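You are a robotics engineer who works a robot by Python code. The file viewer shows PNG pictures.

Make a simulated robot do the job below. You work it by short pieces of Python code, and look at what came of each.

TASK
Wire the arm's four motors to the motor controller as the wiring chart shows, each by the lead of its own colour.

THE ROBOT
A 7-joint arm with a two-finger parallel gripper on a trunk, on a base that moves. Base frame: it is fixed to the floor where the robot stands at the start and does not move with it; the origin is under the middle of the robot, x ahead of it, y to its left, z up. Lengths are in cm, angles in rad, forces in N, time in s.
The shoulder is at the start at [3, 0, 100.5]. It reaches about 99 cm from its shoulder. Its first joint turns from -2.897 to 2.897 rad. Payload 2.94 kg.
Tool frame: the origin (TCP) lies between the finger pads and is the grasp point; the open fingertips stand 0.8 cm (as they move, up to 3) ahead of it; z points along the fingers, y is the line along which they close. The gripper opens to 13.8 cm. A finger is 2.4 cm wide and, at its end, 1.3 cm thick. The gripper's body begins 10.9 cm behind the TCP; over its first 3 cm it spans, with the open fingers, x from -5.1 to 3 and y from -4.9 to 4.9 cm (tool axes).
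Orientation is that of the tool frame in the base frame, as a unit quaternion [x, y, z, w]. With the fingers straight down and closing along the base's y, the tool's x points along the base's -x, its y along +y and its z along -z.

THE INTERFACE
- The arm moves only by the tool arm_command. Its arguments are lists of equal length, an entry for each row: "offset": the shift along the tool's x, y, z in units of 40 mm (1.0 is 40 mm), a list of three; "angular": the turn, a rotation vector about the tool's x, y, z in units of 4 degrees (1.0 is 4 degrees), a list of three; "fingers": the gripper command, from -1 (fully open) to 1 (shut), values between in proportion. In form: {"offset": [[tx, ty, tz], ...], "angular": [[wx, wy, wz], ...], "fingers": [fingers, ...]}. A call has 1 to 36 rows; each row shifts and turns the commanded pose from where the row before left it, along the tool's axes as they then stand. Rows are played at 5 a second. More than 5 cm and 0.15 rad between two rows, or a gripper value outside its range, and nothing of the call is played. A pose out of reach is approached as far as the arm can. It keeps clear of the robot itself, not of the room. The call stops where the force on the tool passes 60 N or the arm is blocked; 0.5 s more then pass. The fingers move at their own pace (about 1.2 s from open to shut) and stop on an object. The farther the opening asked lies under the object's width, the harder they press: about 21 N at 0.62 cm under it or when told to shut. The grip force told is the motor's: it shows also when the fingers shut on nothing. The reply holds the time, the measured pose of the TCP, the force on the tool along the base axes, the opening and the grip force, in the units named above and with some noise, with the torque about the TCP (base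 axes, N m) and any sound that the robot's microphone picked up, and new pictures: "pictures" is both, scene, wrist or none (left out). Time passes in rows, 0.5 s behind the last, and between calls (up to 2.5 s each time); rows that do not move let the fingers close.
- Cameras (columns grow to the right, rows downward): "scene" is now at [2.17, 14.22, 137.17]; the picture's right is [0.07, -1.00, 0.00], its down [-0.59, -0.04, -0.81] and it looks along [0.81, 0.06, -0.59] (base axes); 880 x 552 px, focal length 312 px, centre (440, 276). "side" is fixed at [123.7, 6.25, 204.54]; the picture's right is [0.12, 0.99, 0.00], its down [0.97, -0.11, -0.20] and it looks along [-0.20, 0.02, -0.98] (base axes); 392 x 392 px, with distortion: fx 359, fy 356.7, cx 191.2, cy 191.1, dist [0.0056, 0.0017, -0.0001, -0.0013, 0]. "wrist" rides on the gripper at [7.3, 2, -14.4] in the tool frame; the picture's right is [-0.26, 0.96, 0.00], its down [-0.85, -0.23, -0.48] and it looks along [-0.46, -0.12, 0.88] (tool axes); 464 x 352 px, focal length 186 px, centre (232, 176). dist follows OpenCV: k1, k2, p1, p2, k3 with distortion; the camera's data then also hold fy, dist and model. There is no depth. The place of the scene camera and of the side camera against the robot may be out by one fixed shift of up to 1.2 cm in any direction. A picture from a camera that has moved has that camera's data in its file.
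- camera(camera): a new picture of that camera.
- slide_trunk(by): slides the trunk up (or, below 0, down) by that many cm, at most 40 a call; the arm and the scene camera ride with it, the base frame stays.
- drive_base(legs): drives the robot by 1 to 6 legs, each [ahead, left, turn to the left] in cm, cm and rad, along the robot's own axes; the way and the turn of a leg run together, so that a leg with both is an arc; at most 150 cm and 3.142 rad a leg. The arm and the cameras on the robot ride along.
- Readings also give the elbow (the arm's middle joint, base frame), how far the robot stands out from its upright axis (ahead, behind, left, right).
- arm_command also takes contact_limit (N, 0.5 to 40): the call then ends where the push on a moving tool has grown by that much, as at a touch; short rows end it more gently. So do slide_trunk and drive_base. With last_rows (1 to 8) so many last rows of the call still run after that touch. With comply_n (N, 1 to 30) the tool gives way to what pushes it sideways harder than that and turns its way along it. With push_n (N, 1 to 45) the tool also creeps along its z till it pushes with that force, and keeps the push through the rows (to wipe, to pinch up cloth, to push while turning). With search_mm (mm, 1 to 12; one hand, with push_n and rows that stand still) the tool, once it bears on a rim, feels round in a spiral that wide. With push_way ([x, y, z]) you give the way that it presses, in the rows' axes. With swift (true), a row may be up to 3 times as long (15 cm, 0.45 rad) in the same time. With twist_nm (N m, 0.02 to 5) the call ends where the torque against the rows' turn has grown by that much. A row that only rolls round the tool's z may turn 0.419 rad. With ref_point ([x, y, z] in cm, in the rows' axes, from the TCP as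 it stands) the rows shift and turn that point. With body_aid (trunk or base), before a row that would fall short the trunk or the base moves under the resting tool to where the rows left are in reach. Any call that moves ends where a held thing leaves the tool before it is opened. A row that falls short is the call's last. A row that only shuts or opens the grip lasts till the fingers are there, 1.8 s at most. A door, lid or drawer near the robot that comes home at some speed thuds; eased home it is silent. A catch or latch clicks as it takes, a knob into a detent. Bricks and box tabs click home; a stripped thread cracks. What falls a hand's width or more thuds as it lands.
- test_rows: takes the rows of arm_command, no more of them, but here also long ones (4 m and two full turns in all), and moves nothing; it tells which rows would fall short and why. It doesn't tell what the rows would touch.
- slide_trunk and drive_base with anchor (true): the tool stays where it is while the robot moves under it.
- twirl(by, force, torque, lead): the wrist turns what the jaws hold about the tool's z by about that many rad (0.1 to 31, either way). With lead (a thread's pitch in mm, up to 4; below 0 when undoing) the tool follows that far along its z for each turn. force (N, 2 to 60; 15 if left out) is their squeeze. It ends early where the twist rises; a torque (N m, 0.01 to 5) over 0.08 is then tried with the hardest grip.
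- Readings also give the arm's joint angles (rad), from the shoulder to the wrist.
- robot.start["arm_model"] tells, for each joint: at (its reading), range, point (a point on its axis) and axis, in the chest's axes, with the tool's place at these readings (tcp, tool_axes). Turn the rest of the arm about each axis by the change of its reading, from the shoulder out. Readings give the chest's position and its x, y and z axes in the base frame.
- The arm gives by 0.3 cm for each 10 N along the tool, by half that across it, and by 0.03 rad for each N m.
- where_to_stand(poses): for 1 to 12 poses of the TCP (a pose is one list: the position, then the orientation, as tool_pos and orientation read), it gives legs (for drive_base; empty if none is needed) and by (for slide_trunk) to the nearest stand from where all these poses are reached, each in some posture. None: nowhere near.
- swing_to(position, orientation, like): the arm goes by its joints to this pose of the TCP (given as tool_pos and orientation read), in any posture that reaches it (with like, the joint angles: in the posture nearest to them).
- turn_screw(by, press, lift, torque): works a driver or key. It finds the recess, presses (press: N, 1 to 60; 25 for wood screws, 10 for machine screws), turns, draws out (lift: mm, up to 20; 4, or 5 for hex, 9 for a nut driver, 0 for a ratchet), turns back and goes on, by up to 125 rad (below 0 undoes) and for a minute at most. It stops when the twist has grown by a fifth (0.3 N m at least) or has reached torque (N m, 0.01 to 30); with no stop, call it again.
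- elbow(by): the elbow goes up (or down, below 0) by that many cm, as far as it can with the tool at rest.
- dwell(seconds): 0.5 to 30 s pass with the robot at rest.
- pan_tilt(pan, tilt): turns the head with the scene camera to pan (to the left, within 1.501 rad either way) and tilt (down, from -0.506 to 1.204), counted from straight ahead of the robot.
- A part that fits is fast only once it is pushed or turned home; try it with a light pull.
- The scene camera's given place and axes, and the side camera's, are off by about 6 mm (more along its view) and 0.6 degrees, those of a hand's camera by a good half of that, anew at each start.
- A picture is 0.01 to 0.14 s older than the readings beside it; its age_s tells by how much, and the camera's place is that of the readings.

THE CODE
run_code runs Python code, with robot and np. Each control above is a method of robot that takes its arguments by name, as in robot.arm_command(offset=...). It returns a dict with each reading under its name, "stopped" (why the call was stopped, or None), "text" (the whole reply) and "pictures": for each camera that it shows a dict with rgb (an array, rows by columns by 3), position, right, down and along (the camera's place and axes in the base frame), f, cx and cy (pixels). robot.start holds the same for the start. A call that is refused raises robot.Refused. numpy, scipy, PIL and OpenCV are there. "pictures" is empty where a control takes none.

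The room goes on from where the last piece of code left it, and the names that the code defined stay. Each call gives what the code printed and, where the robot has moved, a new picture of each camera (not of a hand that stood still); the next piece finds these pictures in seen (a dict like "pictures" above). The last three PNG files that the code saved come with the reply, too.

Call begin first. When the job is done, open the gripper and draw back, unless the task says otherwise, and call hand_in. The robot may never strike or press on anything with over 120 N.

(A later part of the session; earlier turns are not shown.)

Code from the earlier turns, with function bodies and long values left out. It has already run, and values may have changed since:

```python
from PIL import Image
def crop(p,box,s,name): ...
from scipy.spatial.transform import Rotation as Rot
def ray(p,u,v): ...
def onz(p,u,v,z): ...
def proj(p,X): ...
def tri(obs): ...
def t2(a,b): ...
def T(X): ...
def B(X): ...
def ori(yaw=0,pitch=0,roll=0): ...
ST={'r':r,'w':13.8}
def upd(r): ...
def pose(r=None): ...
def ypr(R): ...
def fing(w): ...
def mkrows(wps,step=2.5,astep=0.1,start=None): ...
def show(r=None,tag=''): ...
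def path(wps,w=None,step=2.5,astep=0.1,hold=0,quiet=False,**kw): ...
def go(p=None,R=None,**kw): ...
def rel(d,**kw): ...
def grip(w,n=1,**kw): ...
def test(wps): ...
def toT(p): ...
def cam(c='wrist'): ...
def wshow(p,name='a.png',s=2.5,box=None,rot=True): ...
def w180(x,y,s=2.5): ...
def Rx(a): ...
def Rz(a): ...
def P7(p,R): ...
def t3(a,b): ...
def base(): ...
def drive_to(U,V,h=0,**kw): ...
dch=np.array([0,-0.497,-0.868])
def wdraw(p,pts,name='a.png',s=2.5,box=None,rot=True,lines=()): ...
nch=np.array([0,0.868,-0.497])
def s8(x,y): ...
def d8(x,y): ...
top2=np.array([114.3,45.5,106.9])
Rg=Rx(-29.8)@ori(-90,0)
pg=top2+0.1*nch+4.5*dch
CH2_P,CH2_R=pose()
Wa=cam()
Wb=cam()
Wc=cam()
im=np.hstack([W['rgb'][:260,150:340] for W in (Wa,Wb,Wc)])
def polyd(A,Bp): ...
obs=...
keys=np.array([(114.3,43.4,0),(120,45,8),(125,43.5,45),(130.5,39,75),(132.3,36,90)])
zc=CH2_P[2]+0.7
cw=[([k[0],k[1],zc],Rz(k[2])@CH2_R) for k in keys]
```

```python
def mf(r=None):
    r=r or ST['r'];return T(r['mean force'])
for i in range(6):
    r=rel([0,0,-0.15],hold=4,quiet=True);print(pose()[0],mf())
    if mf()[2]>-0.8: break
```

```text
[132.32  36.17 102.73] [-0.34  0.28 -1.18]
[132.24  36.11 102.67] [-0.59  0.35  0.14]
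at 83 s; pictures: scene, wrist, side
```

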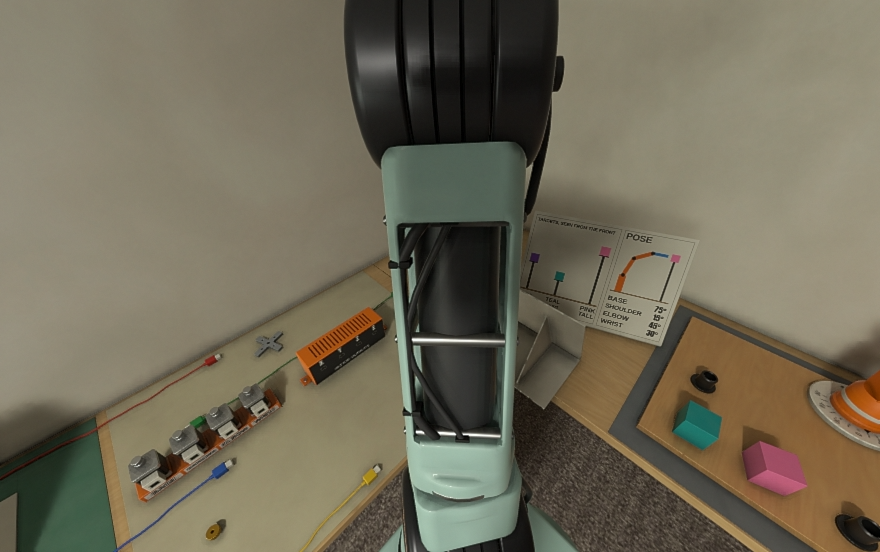

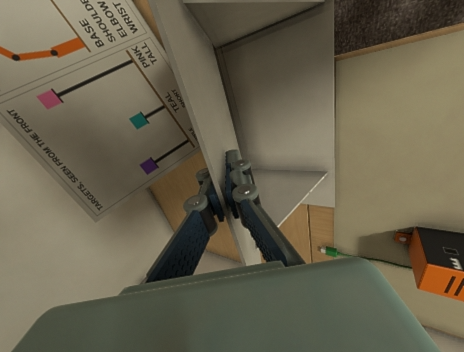

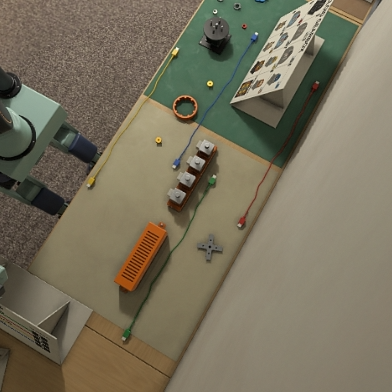

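```python
PK_P,PK_R=pose()
grip(5,n=4)
go(PK_P-13*PK_R[:,2],PK_R,step=1.5)
path([([112,48,116],ori(0,0)),([103,54,100],ori(0,5))],w=9)
r=drive_to(86,2,anchor=True)
go([103,55,94],ori(0,15),hold=2)
print(ST['r']['joint angles'])
Wc1=cam();wshow(Wc1)
```

```text
t 84.1 p [132.25  36.23 102.5 ] ypr [ -0.16  -0.35 -30.11] F [ 0.2 -0.1  0.8] M [-0.   -0.01  0.  ] open 5.0 gf 0.1 stop None
    ['mean force: [-0.11, 0.09, 0.2]', "joints allow a turn about the tool's z of: [4.887, -2.967]"]
 t 86.4 p [125.78  36.05 113.95] ypr [ -0.16  -0.35 -30.11] F [-0.32  0.26 -0.3 ] M [ 0.01  0.02 -0.02] open 5.0 gf 0.1 stop None
    ["joints allow a turn about the tool's z of: [3.316, -2.618]"]
 t 90.1 p [103.12  54.15 100.34] ypr [0.16 5.07 0.11] F [-0.25 -0.68  0.7 ] M [0.   0.03 0.01] open 8.98 gf 0.0 stop None
    ["joints allow a turn about the tool's z of: [4.189, -3.665]"]
 t 92.4 p [103.14  54.32 100.16] ypr [0.47 5.13 0.2 ] F [-0.37  0.35  1.  ] M [-0.01  0.05  0.02] open 8.98 gf 0.1 stop None
base [86.35  2.23  0.01] [-37.3, 8.1]
 t 93.5 p [103.06  54.87  94.03] ypr [-0.03 14.8  -0.06] F [-0.14  0.02  0.2 ] M [ 0.04  0.04 -0.01] open 8.98 gf 0.0 stop None
    ['mean force: [0.24, 0.1, -0.49]', "joints allow a turn about the tool's z of: [4.189, -3.491]"]
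[0.438, 0.522, 0.077, 1.918, 0.124, 0.464, -0.478]
at 94 s; pictures: scene, wrist, side, a.png
```

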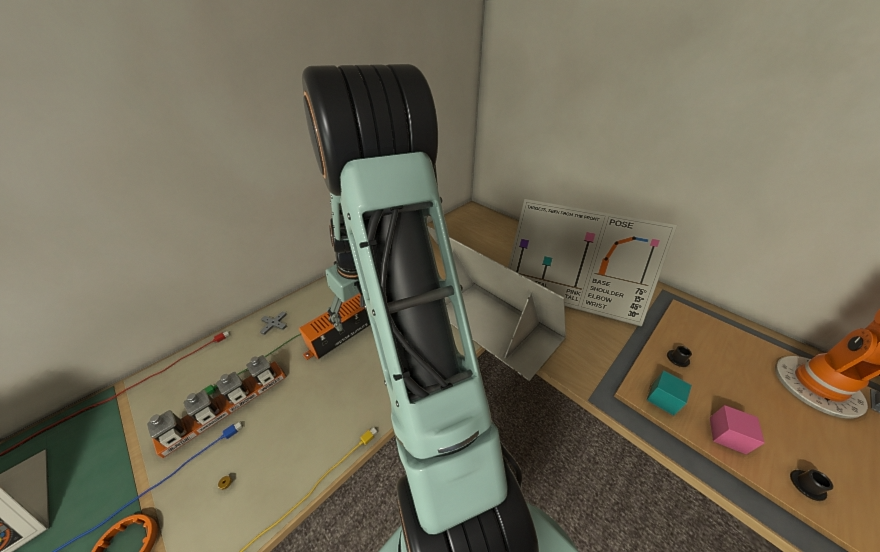

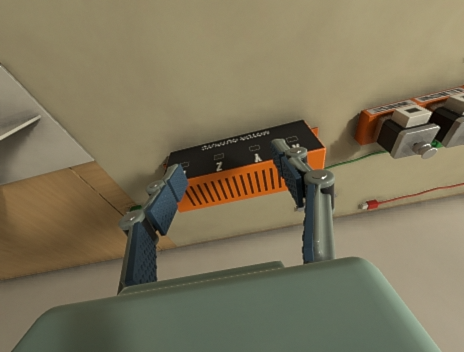

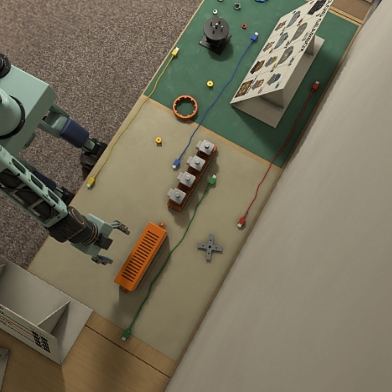

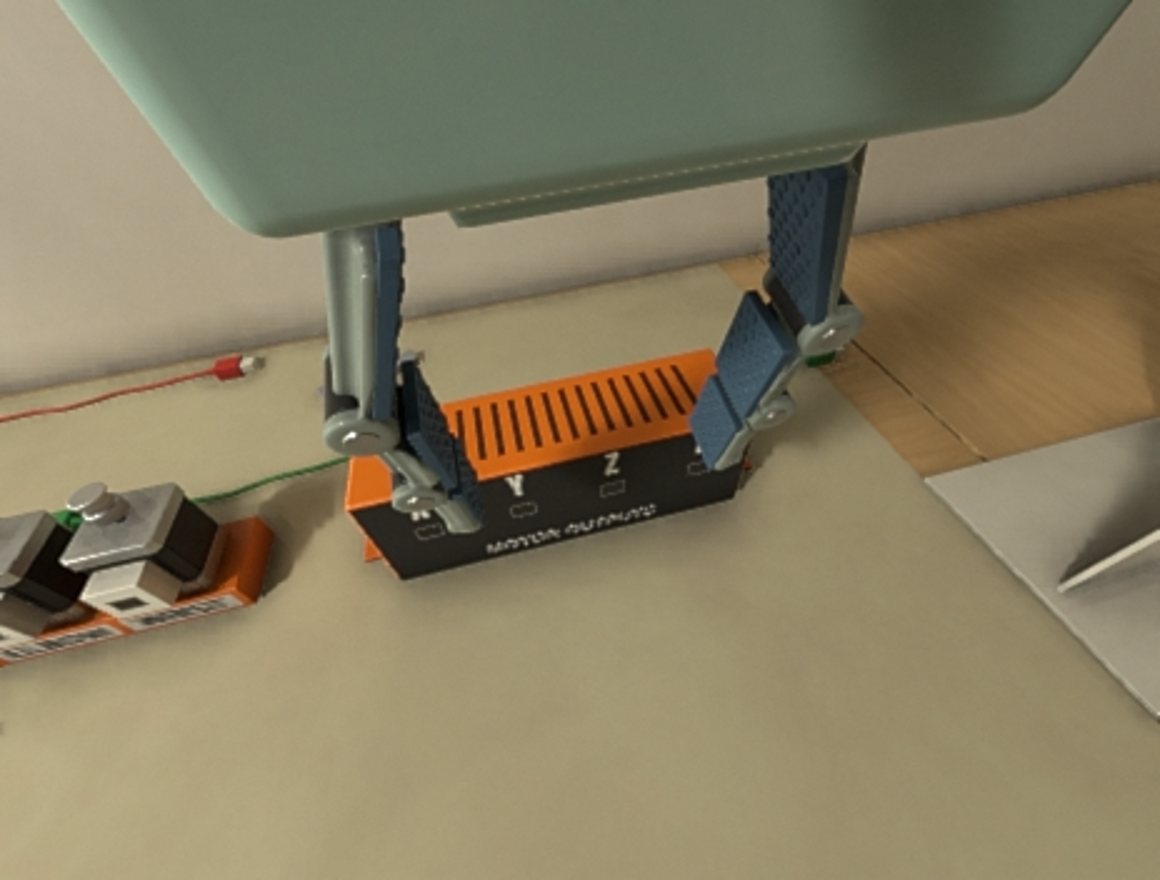

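```python
def snap(n=4,c='wrist'):
    ps=[cam(c) for i in range(n)]
    q=dict(ps[0])
    q['rgb']=np.mean([p['rgb'].astype(float) for p in ps],0).round().astype(np.uint8)
    for k in('position','right','down','along'): q[k]=np.mean([p[k] for p in ps],0)
    q['tool']=pose();q['open']=ST['r']['opening']
    return q
ps=[cam() for i in range(4)]
for p in ps: print(np.round(p['position'],3).tolist(),np.round(p['along'],4).tolist(),p['age_s'])
V={}
go([103,56,91],ori(0,15),w=13.8,hold=3);V['c0']=snap()
go([103,57,91.5],ori(0,45),hold=3);V['c1']=snap()
go([103,65,93],ori(0,45),hold=3);V['c2']=snap()
for k,n in zip(['c0','c1','c2'],'abc'): wshow(V[k],n+'.png',s=4,box=(80,0,400,240))
```

```text
[101.157, 44.262, 105.95] [0.1265, 0.6696, -0.7319] 0.033
[101.157, 44.262, 105.95] [0.1265, 0.6696, -0.7319] 0.033
[101.157, 44.262, 105.95] [0.1265, 0.6696, -0.7319] 0.033
[101.157, 44.262, 105.95] [0.1265, 0.6696, -0.7319] 0.033
 t 94.6 p [102.86  56.1   90.97] ypr [-0.09 15.38  0.05] F [-0.67  0.75  0.6 ] M [ 0.01 -0.02  0.01] open 13.75 gf 0.0 stop None
    ['mean force: [0.24, 0.01, 0.3]', "joints allow a turn about the tool's z of: [4.363, -3.491]"]
 t 96.5 p [103.11  56.86  91.51] ypr [-0.24 44.78 -0.04] F [-0.71 -0.89  0.4 ] M [ 0.   -0.02  0.02] open 13.75 gf 0.0 stop None
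    ['mean force: [0.27, 0.2, 0.1]', "joints allow a turn about the tool's z of: [5.585, -4.887]"]
 t 98.0 p [103.09  65.14  93.04] ypr [ 0.29 44.78  0.02] F [ 1.4   0.28 -0.1 ] M [ 0.03 -0.02 -0.02] open 13.75 gf 0.0 stop None
    ['mean force: [0.45, 0.3, -0.11]', "joints allow a turn about the tool's z of: [5.585, -5.061]"]
at 98 s; pictures: scene, wrist, side, a.png, b.png, c.png
```

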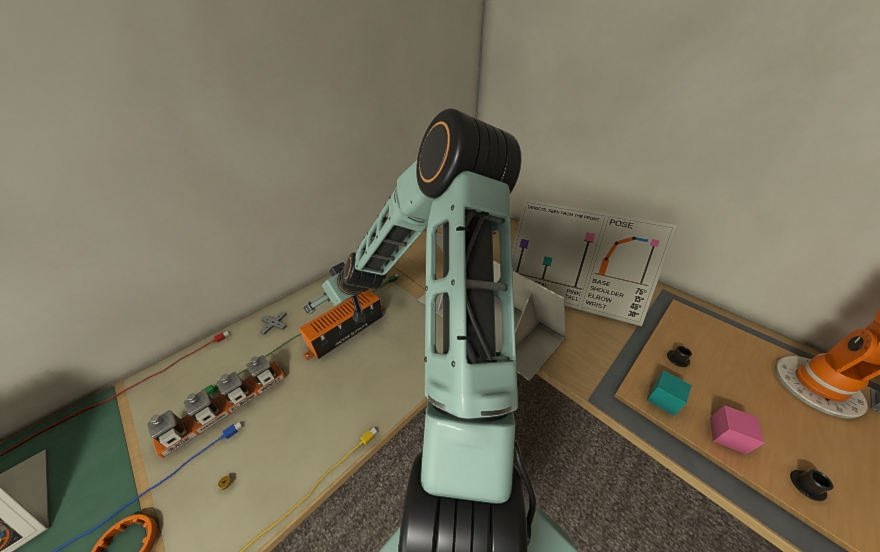

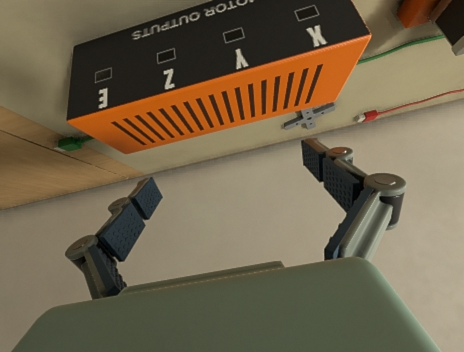

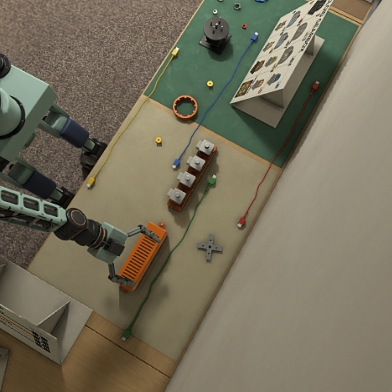

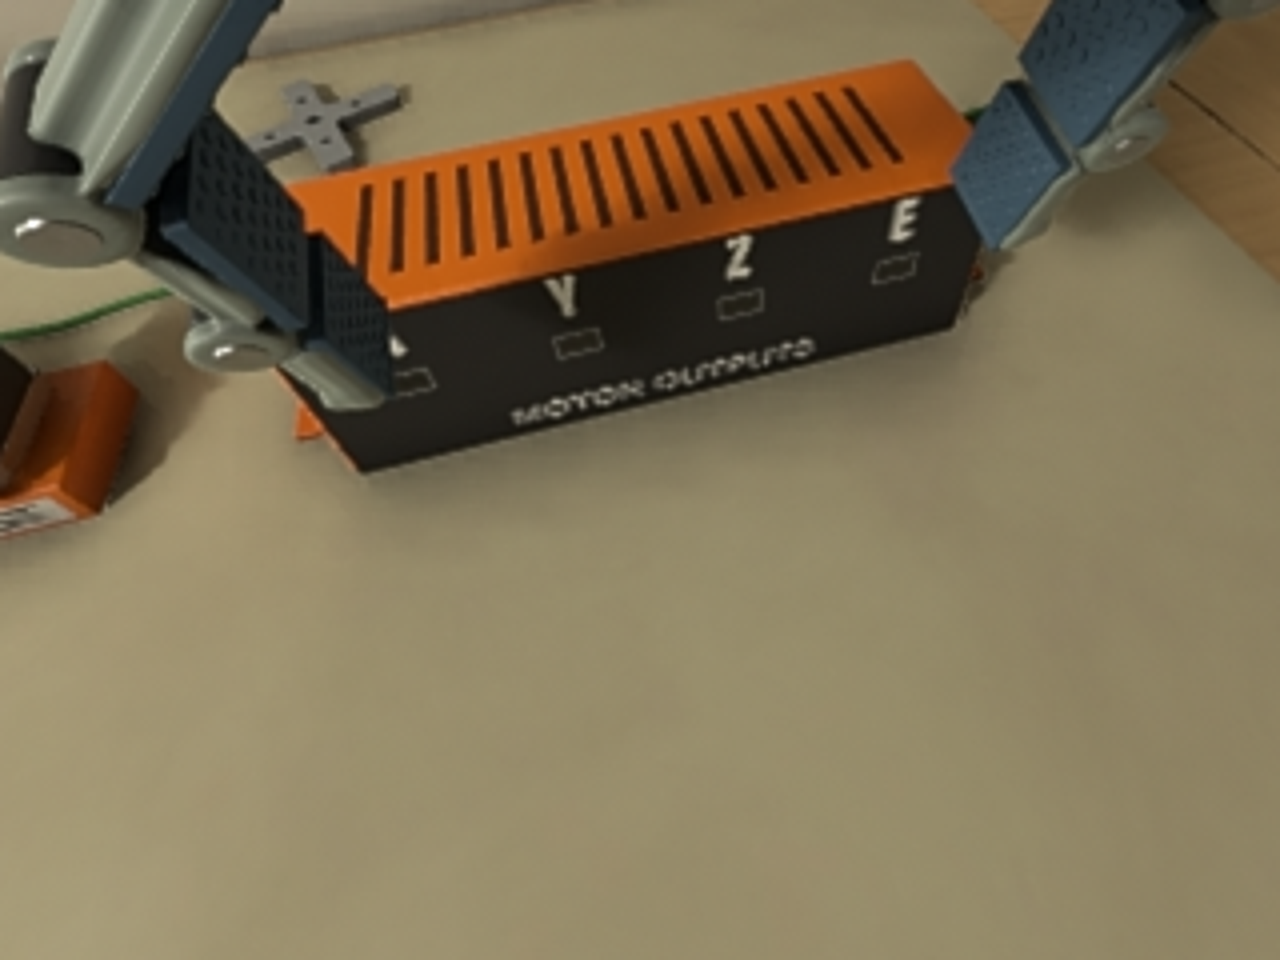

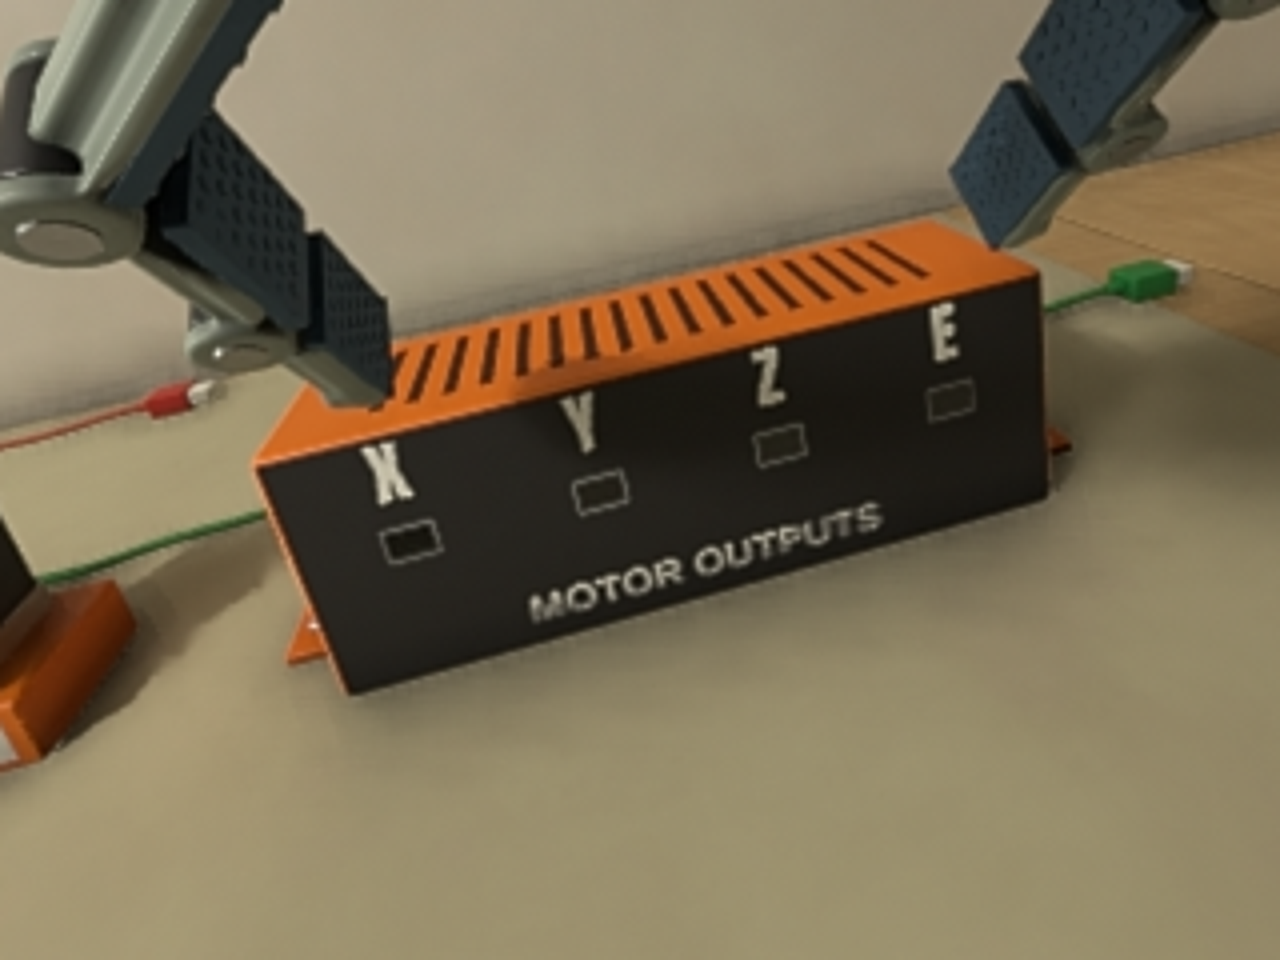

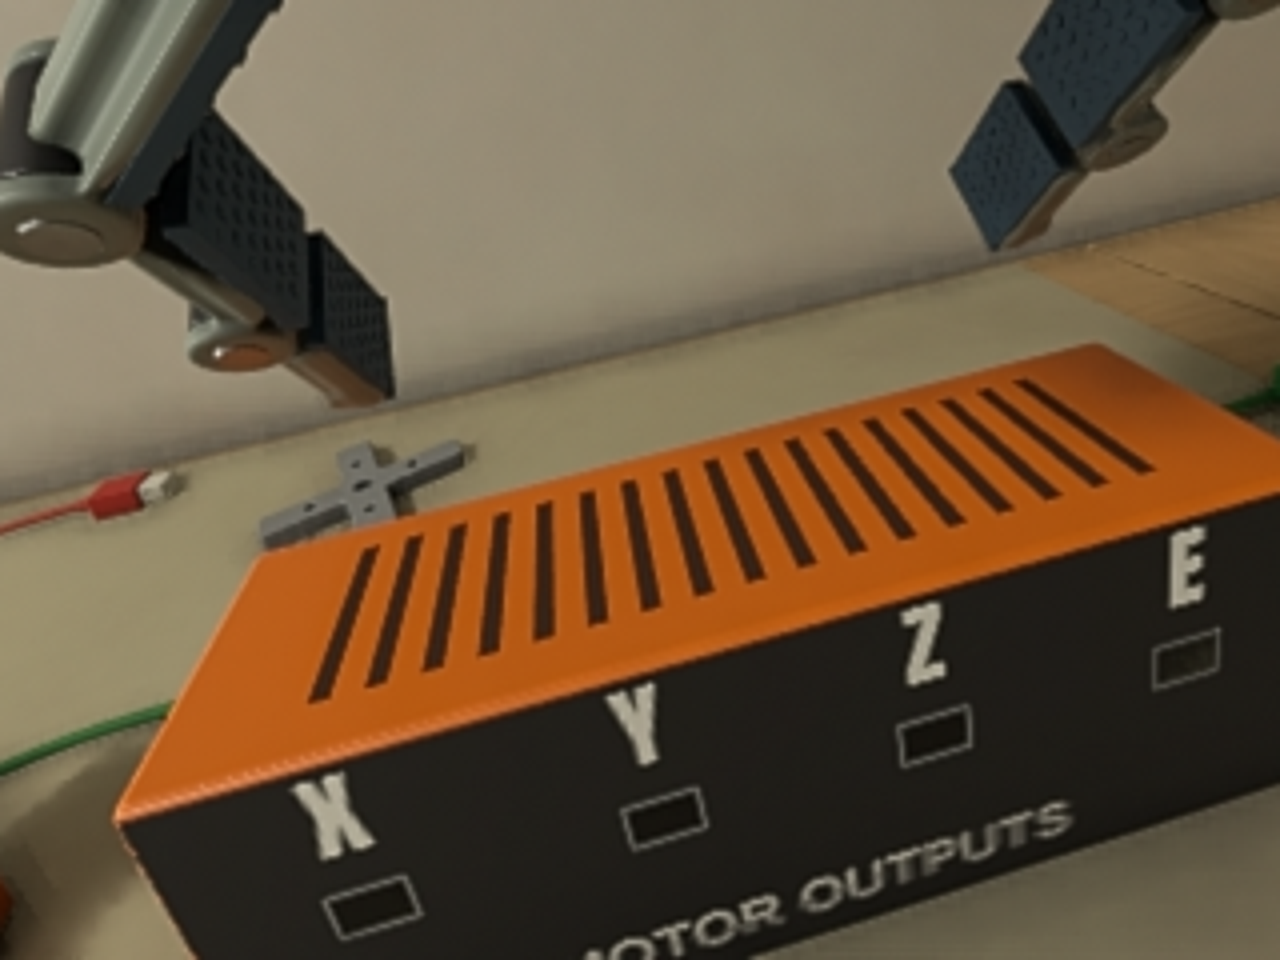

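```python
def arm():
    r=ST['r'];print('q',r['joint angles'],'elbow',T(r['elbow']),'chest',T(r['chest position']))
arm()
go([102,57,97],ori(0,10));arm()
r=upd(robot.slide_trunk(by=-11,anchor=True));show();arm()
```

```text
q [0.909, 0.771, 0.634, 1.993, 0.11, -0.213, -0.702] elbow [106.13  23.42 139.17] chest [ 86.2    2.01 115.33]
 t 100.5 p [101.81  56.84  96.81] ypr [-0.03 10.16 -0.02] F [-0.24  0.32  0.5 ] M [-0.05 -0.02 -0.01] open 13.75 gf 0.2 stop None
    ["joints allow a turn about the tool's z of: [4.014, -3.491]"]
q [0.311, 0.536, -0.017, 1.766, 0.105, 0.672, -0.4] elbow [ 92.56  25.14 144.72] chest [ 86.2    2.01 115.32]
 t 102.6 p [101.91  56.99  97.13] ypr [ 0.02 10.27 -0.08] F [0.33 0.74 0.7 ] M [ 0.02  0.01 -0.01] open 13.75 gf 0.1 stop None
q [0.297, 0.389, -0.035, 1.646, 0.087, 0.939, -0.372] elbow [ 91.2   21.12 136.35] chest [ 86.09   1.96 104.39]
at 103 s; pictures: scene, wrist, side
```

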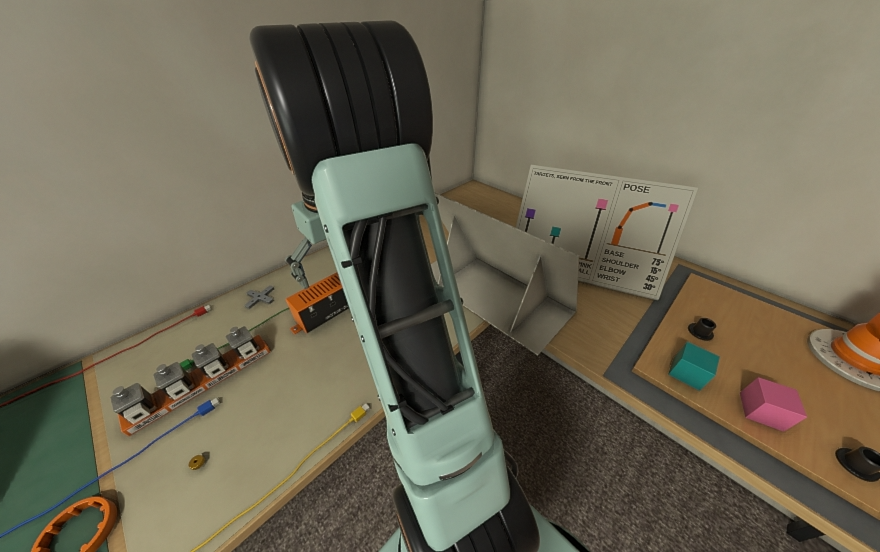

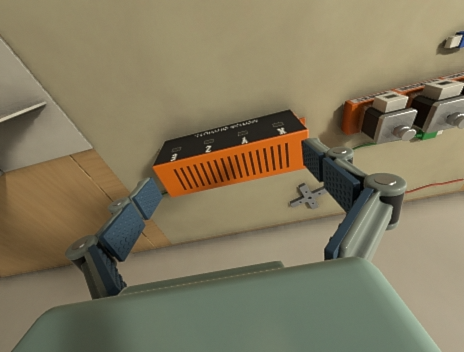

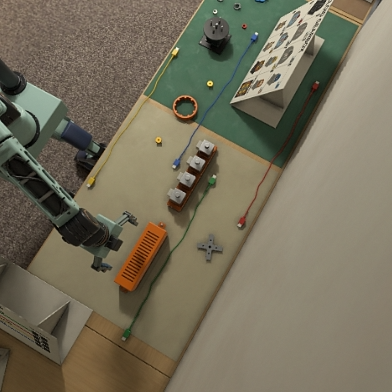

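```python
def snap(n=2,c='wrist',settle=0.5):
    if settle: upd(robot.dwell(seconds=settle))
    ps=[cam(c) for i in range(n)]
    q=dict(ps[0])
    q['rgb']=np.mean([p['rgb'].astype(float) for p in ps],0).round().astype(np.uint8)
    q['tool']=pose();q['open']=ST['r']['opening'];q['q']=ST['r']['joint angles']
    q['same']=all((p['rgb']==ps[0]['rgb']).all() for p in ps)
    return q
CAL=[]
for p,o in [([103,62,94],(0,10,0)),([103,62,94],(45,5,0)),([101,63,94],(90,0,0)),([103,63,95],(-45,5,0)),([105,63,94],(-90,0,0)),([103,64,94],(0,30,0)),([103,66,95],(0,-15,0)),([96,60,94],(0,20,0)),([109,60,94],(0,20,0)),([103,60,103],(0,10,0))]:
    go(p,ori(*o),quiet=True,hold=1);CAL.append(snap());print(pose()[0],ypr(pose()[1]),CAL[-1]['same'],ST['r']['joint angles'])
ims=[np.rot90(c['rgb'],2) for c in CAL]+[np.zeros_like(CAL[0]['rgb'])]*2
Image.fromarray(np.vstack([np.hstack(ims[i:i+4]) for i in (0,4,8)])).save('a.png')
```

```text
[102.89  61.94  93.95] [ 0.1  10.01  0.17] False [0.29, 0.557, -0.033, 1.473, 0.089, 0.948, -0.361]
[103.18  61.93  93.79] [44.54  4.95 -0.13] False [0.414, 0.656, 0.14, 1.302, -0.012, 1.147, -1.077]
[100.86  63.04  94.16] [90.26  0.11  0.04] False [0.412, 0.716, 0.279, 1.21, -0.188, 1.244, -1.71]
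[103.1   62.99  94.82] [-45.02   4.8   -0.38] False [0.122, 0.658, -0.232, 1.278, 0.106, 1.148, 0.442]
[104.97  63.15  94.11] [-89.88  -0.18   0.18] False [0.113, 0.757, -0.368, 1.152, 0.265, 1.274, 1.105]
[103.    63.86  94.03] [-0.24 30.24 -0.11] False [0.497, 0.435, 0.175, 1.78, 0.236, 0.445, -0.539]
[102.94  65.92  94.97] [  0.18 -13.41   0.02] False [0.244, 1.25, -0.023, 0.164, -0.042, 1.955, -0.267]
[96.03 59.91 93.94] [ 0.12 20.19  0.03] False [0.255, 0.363, 0.047, 1.815, 0.098, 0.621, -0.283]
[109.1   59.97  94.07] [ 0.12 20.19  0.03] False [0.515, 0.473, 0.063, 1.642, 0.192, 0.721, -0.588]
[102.79  60.23 102.96] [-0.16  9.59 -0.37] False [0.328, 0.442, 0.014, 1.386, 0.044, 1.152, -0.326]
at 133 s; pictures: scene, wrist, side, a.png
```

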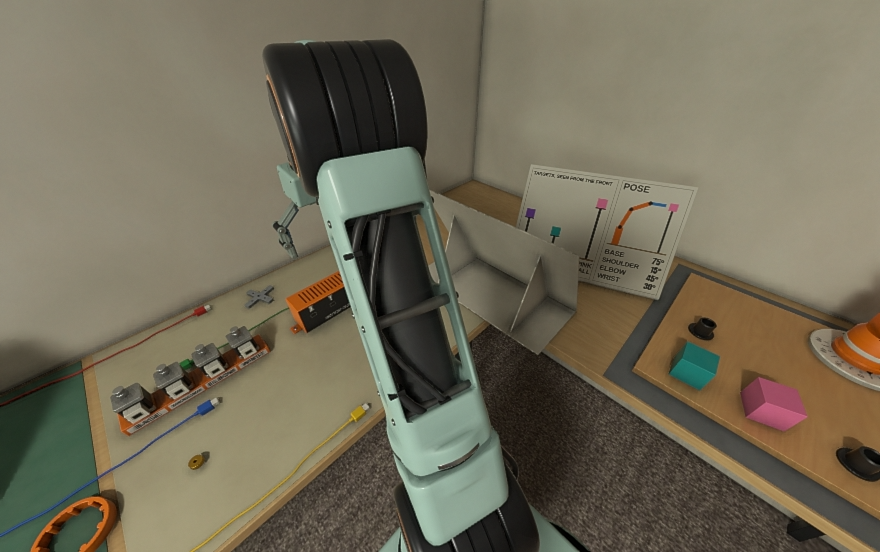

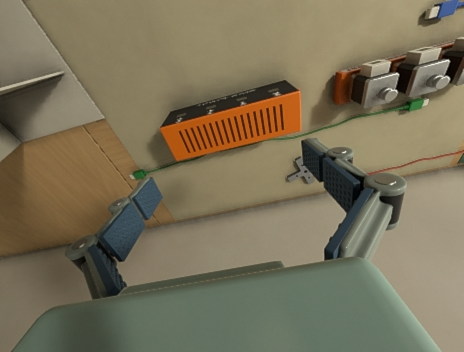

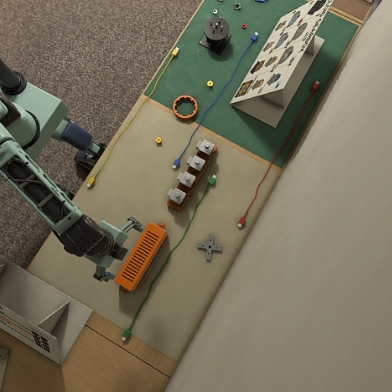

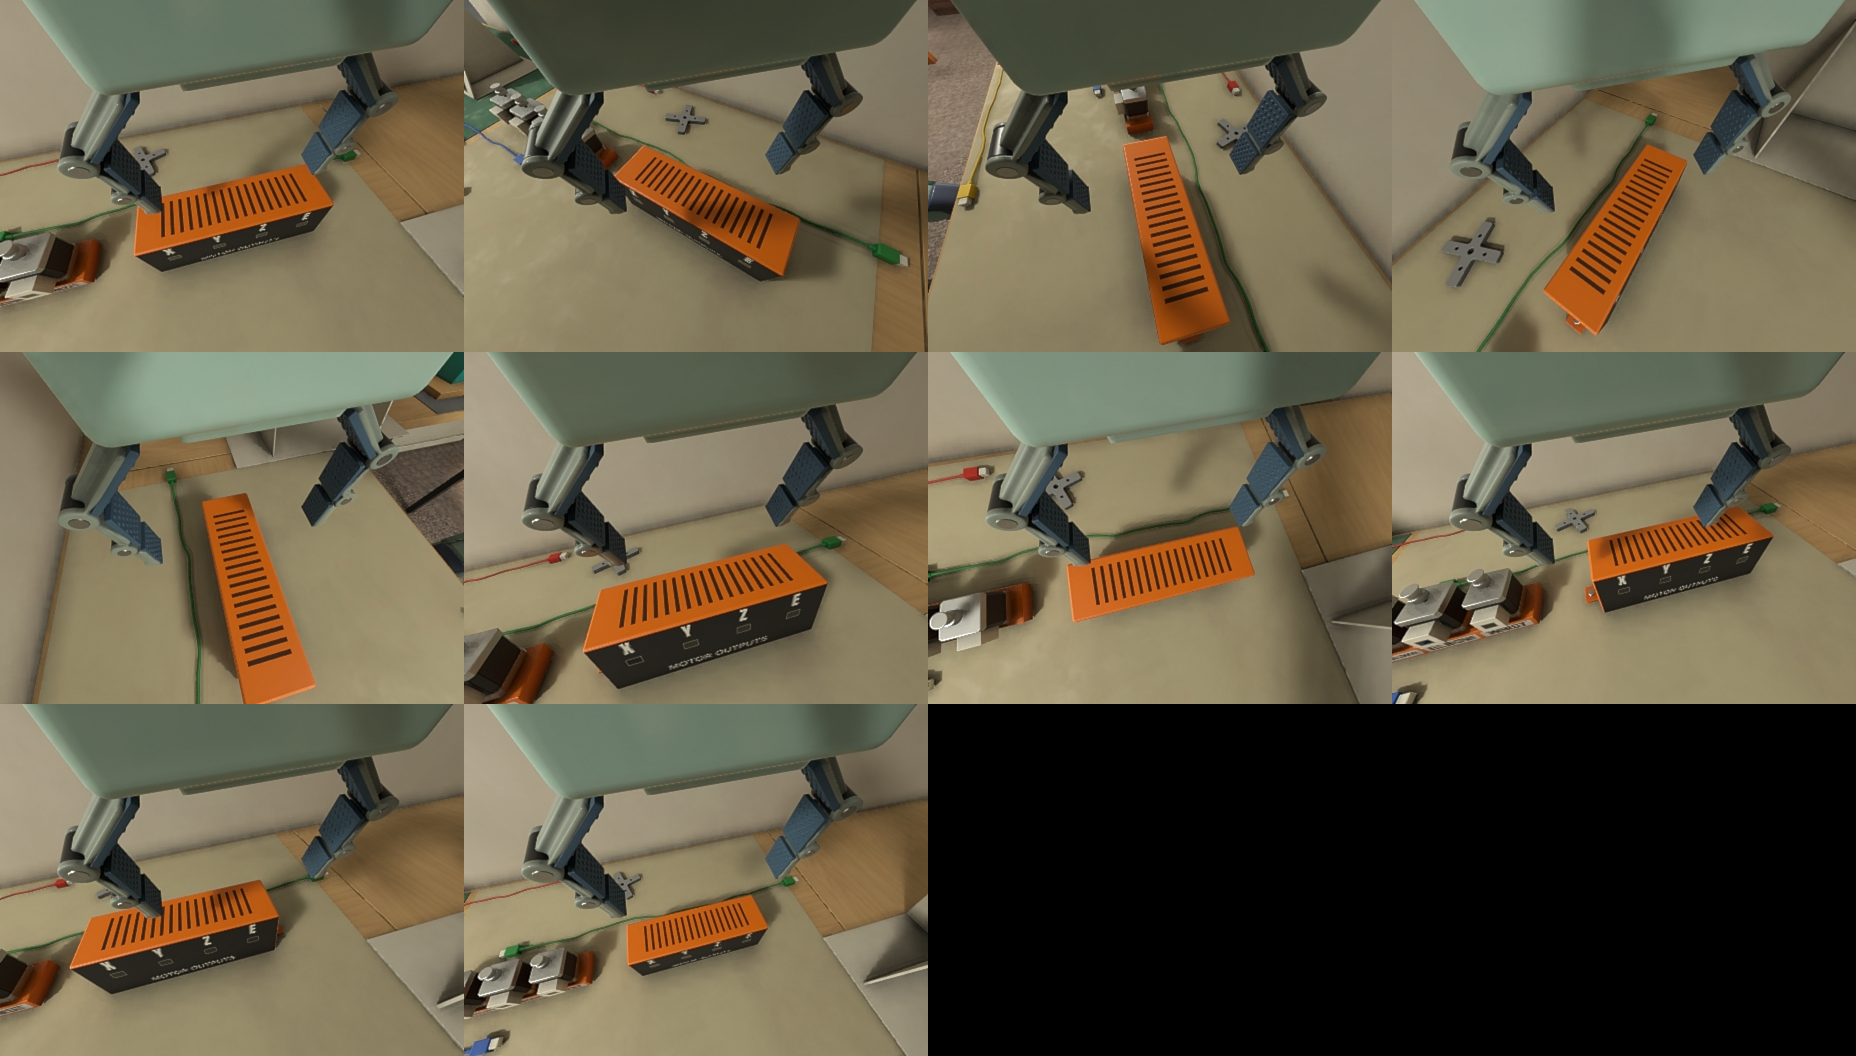

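```python
from scipy.ndimage import map_coordinates,gaussian_filter
from scipy.optimize import least_squares
def sample(p,X,img=None,order=1):
    uv=proj(p,X)-0.5; img=p['rgb'] if img is None else img
    if img.ndim==2: return map_coordinates(img,[uv[...,1],uv[...,0]],order=order,mode='nearest')
    return np.stack([map_coordinates(img[...,c].astype(float),[uv[...,1],uv[...,0]],order=order,mode='constant') for c in range(3)],-1)
def rect(p,o,a,b,wa,wb,res=0.04,order=3):
    i,j=np.meshgrid(np.arange(0,wa,res)+res/2,np.arange(0,wb,res)+res/2)
    X=np.array(o,float)+i[...,None]*np.array(a,float)+j[...,None]*np.array(b,float)
    return np.clip(sample(p,X,order=order),0,255).astype(np.uint8)
ims=[rect(c,[90,68,88.1],[1,0,0],[0,-1,0],26,10,0.05) for c in CAL]
Image.fromarray(np.vstack([np.hstack(ims[i:i+2]) for i in range(0,10,2)])).save('a.png')
```

```text
at 133 s; pictures: a.png
```

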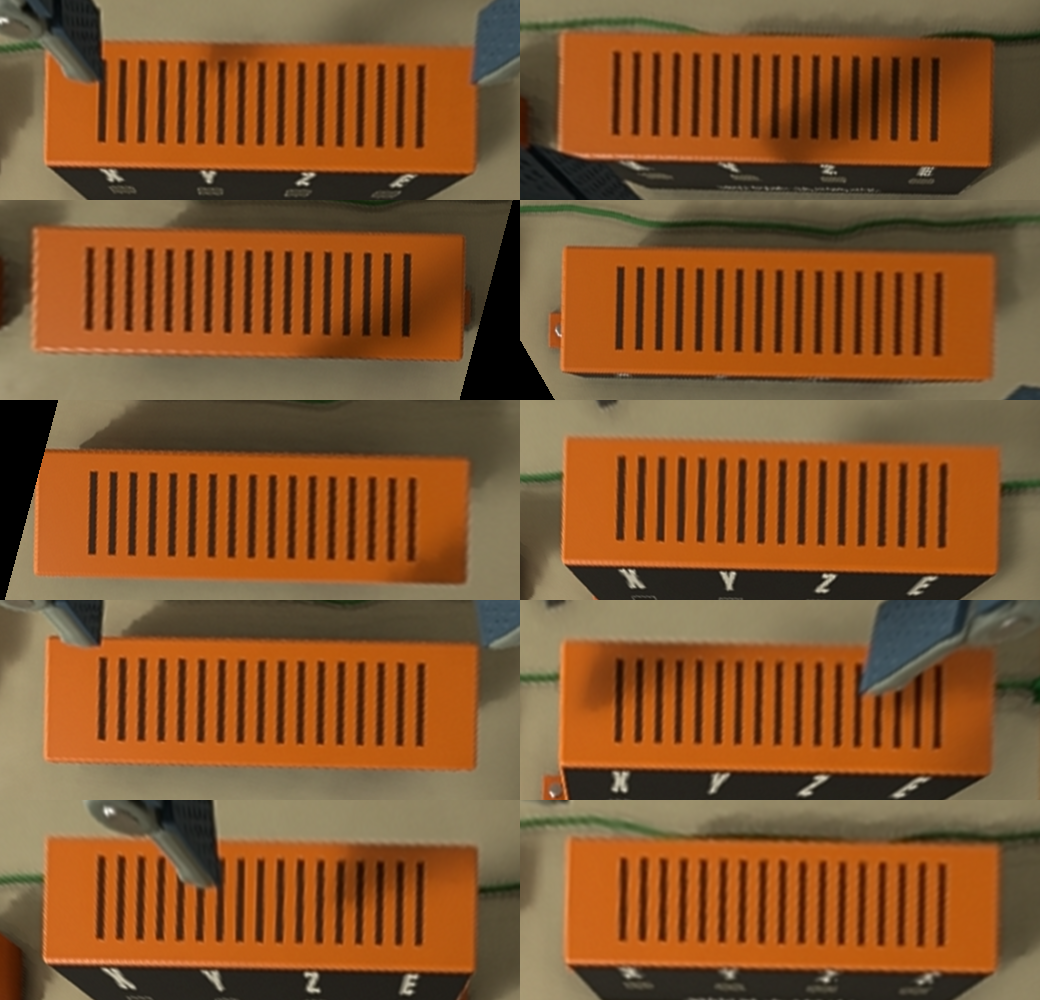

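```python
from scipy import ndimage as ndi
OBS=[]
for ci,c in enumerate(CAL):
    im=rect(c,[90,68,88.1],[1,0,0],[0,-1,0],26,10,0.025).astype(float)
    red=im[...,0]; bg=ndi.grey_closing(red,size=(1,41)); bg=gaussian_filter(bg,2)
    dk=1-red/np.maximum(bg,1)
    m=(dk>0.25)
    lab,n=ndi.label(m);L=[]
    for k,sl in enumerate(ndi.find_objects(lab)):
        h=(sl[0].stop-sl[0].start)*.025;w=(sl[1].stop-sl[1].start)*.025
        if 3.9<h<4.6 and w<0.75:
            mk=ndi.binary_dilation(lab==k+1,iterations=6)
            nb=ndi.binary_dilation(lab==k+1,iterations=12)
            if (im[nb][:,2]>im[nb][:,0]*0.95).mean()>0.005: continue
            wt=np.clip(dk,0,None)*mk;cy,cx=ndi.center_of_mass(wt)
            L.append(np.array([90+(cx+.5)*.025,68-(cy+.5)*.025,88.1]))
    u0=[95.05,94.8,94.45,95.0,94.65,95.05,95.1,94.95,95.0,95.15][ci]
    for X in L: OBS.append((ci,int(round(X[0]-u0)),proj(c,X)))
    print(ci,len(L))
def corr(p,x):
    q=dict(p);C=np.stack([p['right'],p['down'],p['along']],1)
    q['position']=p['position']+C@x[:3];C=C@Rot.from_rotvec(x[3:6]).as_matrix()
    q['right'],q['down'],q['along']=C.T
    if len(x)>6: q['f']=p['f']*(1+x[6])
    return q
def res(x,nf=6):
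    cs=[corr(c,x[5:5+nf]) for c in CAL];out=[]
    for ci,k,uv in OBS:
        X=np.array([x[0]+(k-8)*x[4]*np.cos(x[3]),x[1]+(k-8)*x[4]*np.sin(x[3]),x[2]])
        out.append(proj(cs[ci],X)-uv)
    return np.concatenate(out)
for nf in (6,7):
    s=least_squares(res,np.r_[103,63,88.1,0,1,np.zeros(nf)],loss='soft_l1',f_scale=.3,args=(nf,))
    print(np.round(s.x,4).tolist(),'rms',np.sqrt(np.mean(s.fun**2)))
    e=s.fun.reshape(-1,2);print([np.round(e[[o[0]==i for o in OBS]].mean(0),2).tolist() for i in range(10)])
    if nf==6: XC=s.x[5:].copy();VENT=s.x[:5].copy()
```

```text
0 16
1 17
2 17
3 17
4 17
5 17
6 17
7 13
8 14
9 17
[102.4779, 62.7652, 88.0122, -0.018, 1.0105, 0.5617, -0.1998, -0.3748, -0.0001, -0.0005, -0.0018] rms 0.3919210867271192
[[0.1, 0.26], [-0.64, 0.07], [0.52, 0.16], [-0.06, 0.08], [0.08, -0.17], [0.33, -0.07], [-0.02, -0.08], [-0.25, 0.17], [-1.24, -0.34], [0.36, -0.09]]
[102.4786, 62.7618, 88.0103, -0.0182, 1.0102, 0.5399, -0.2388, -0.2173, -0.0017, 0.0004, -0.0016, -0.008] rms 0.392408447358277
[[0.1, 0.27], [-0.64, 0.06], [0.56, 0.14], [-0.06, 0.08], [0.05, -0.17], [0.34, -0.08], [-0.02, -0.06], [-0.23, 0.18], [-1.27, -0.34], [0.31, -0.07]]
at 133 s; pictures: none, as the robot has not moved
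```

```python
# nominal extrinsic
Es=[];ts=[]
for c in CAL:
    p,R=c['tool'];Es.append(R.T@np.stack([c['right'],c['down'],c['along']],1));ts.append(R.T@(c['position']-p))
EC=Rot.from_matrix(np.array(Es)).mean().as_matrix();TC=np.mean(ts,0);print(np.round(EC,4),np.round(TC,3),np.std(ts,0))
CT0={'position':TC,'right':EC[:,0],'down':EC[:,1],'along':EC[:,2],'f':185.9,'cx':232.,'cy':176.}
print(corr(CT0,XC)['position'])
pts=[(301.75,140.5),(303.25,165.75),(151,177.5),(162.75,197)]
for C in (CT0,corr(CT0,XC)):
    for (u,v),y in zip(pts,[6.885,6.885,-6.885,-6.885]):
        o,d=ray(C,u,v);print(o+d*(y-o[1])/d[1],o+d*(0.8-o[2])/d[2])
go([100,48,100],ori(0,0),quiet=True)
FG={}
for w in (13.8,8,4,2,0):
    grip(w,n=2);FG[w]=snap(4)
ims=[np.rot90(FG[w]['rgb'][120:240,140:320],2) for w in (13.8,8,4,2,0)];ims.append(ims[0]*0)
Image.fromarray(np.vstack([np.hstack(ims[i:i+2]) for i in (0,2,4)])).resize((360*4,360*4),Image.BICUBIC).save('a.png')
```

```text
[[-0.26 -0.85 -0.46]
 [ 0.97 -0.23 -0.12]
 [-0.   -0.48  0.88]] [  7.25   1.88 -14.38] [0.07 0.07 0.09]
[  7.44   2.52 -14.61]
[0.23 6.88 2.86] [1.07 6.29 0.8 ]
[-2.68  6.88  3.17] [-1.34  6.21  0.8 ]
[ 1.61 -6.88 -0.33] [ 1.15 -7.59  0.8 ]
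[-0.61 -6.88 -0.18] [-1.15 -7.49  0.8 ]
[1.31 6.88 0.48] [1.18 6.98 0.8 ]
[-1.23  6.88  0.75] [-1.26  6.9   0.8 ]
[ 1.39 -6.88  0.42] [ 1.24 -7.12  0.8 ]
[-0.99 -6.88  0.59] [-1.1  -7.01  0.8 ]
 t 134.7 p [100.04  48.03  99.77] ypr [0.27 0.31 0.36] F [ 0.01 -0.36  0.8 ] M [ 0.    0.   -0.01] open 13.75 gf 0.1 stop None
    ['mean force: [0.14, -0.11, 0.56]', "joints allow a turn about the tool's z of: [3.491, -2.793]"]
 t 136.4 p [100.03  48.04  99.77] ypr [0.27 0.31 0.36] F [ 0.64 -0.03  0.2 ] M [ 0.02  0.02 -0.01] open 8.04 gf 0.1 stop None
    ['mean force: [-0.1, 0.02, -0.18]', "joints allow a turn about the tool's z of: [3.491, -2.793]"]
 t 137.9 p [100.03  48.04  99.77] ypr [0.27 0.31 0.36] F [-0.26  0.18  0.8 ] M [-0.01 -0.03  0.02] open 4.02 gf 0.1 stop None
    ['mean force: [0.17, 0.15, -0.04]', "joints allow a turn about the tool's z of: [3.491, -2.793]"]
 t 139.2 p [100.03  48.04  99.77] ypr [0.27 0.31 0.36] F [-0.92  0.07 -0.4 ] M [ 0.01  0.01 -0.03] open 2.04 gf 0.0 stop None
    ['mean force: [0.29, 0.08, 0.02]', "joints allow a turn about the tool's z of: [3.491, -2.793]"]
 t 140.6 p [100.03  48.04  99.77] ypr [0.27 0.31 0.36] F [-0.21 -0.4  -1.5 ] M [-0.05  0.03  0.  ] open 0.0 gf 15.1 stop None
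    ['mean force: [0.08, -0.13, 0.12]', "joints allow a turn about the tool's z of: [3.491, -2.793]"]
at 141 s; pictures: scene, wrist, side, a.png
```

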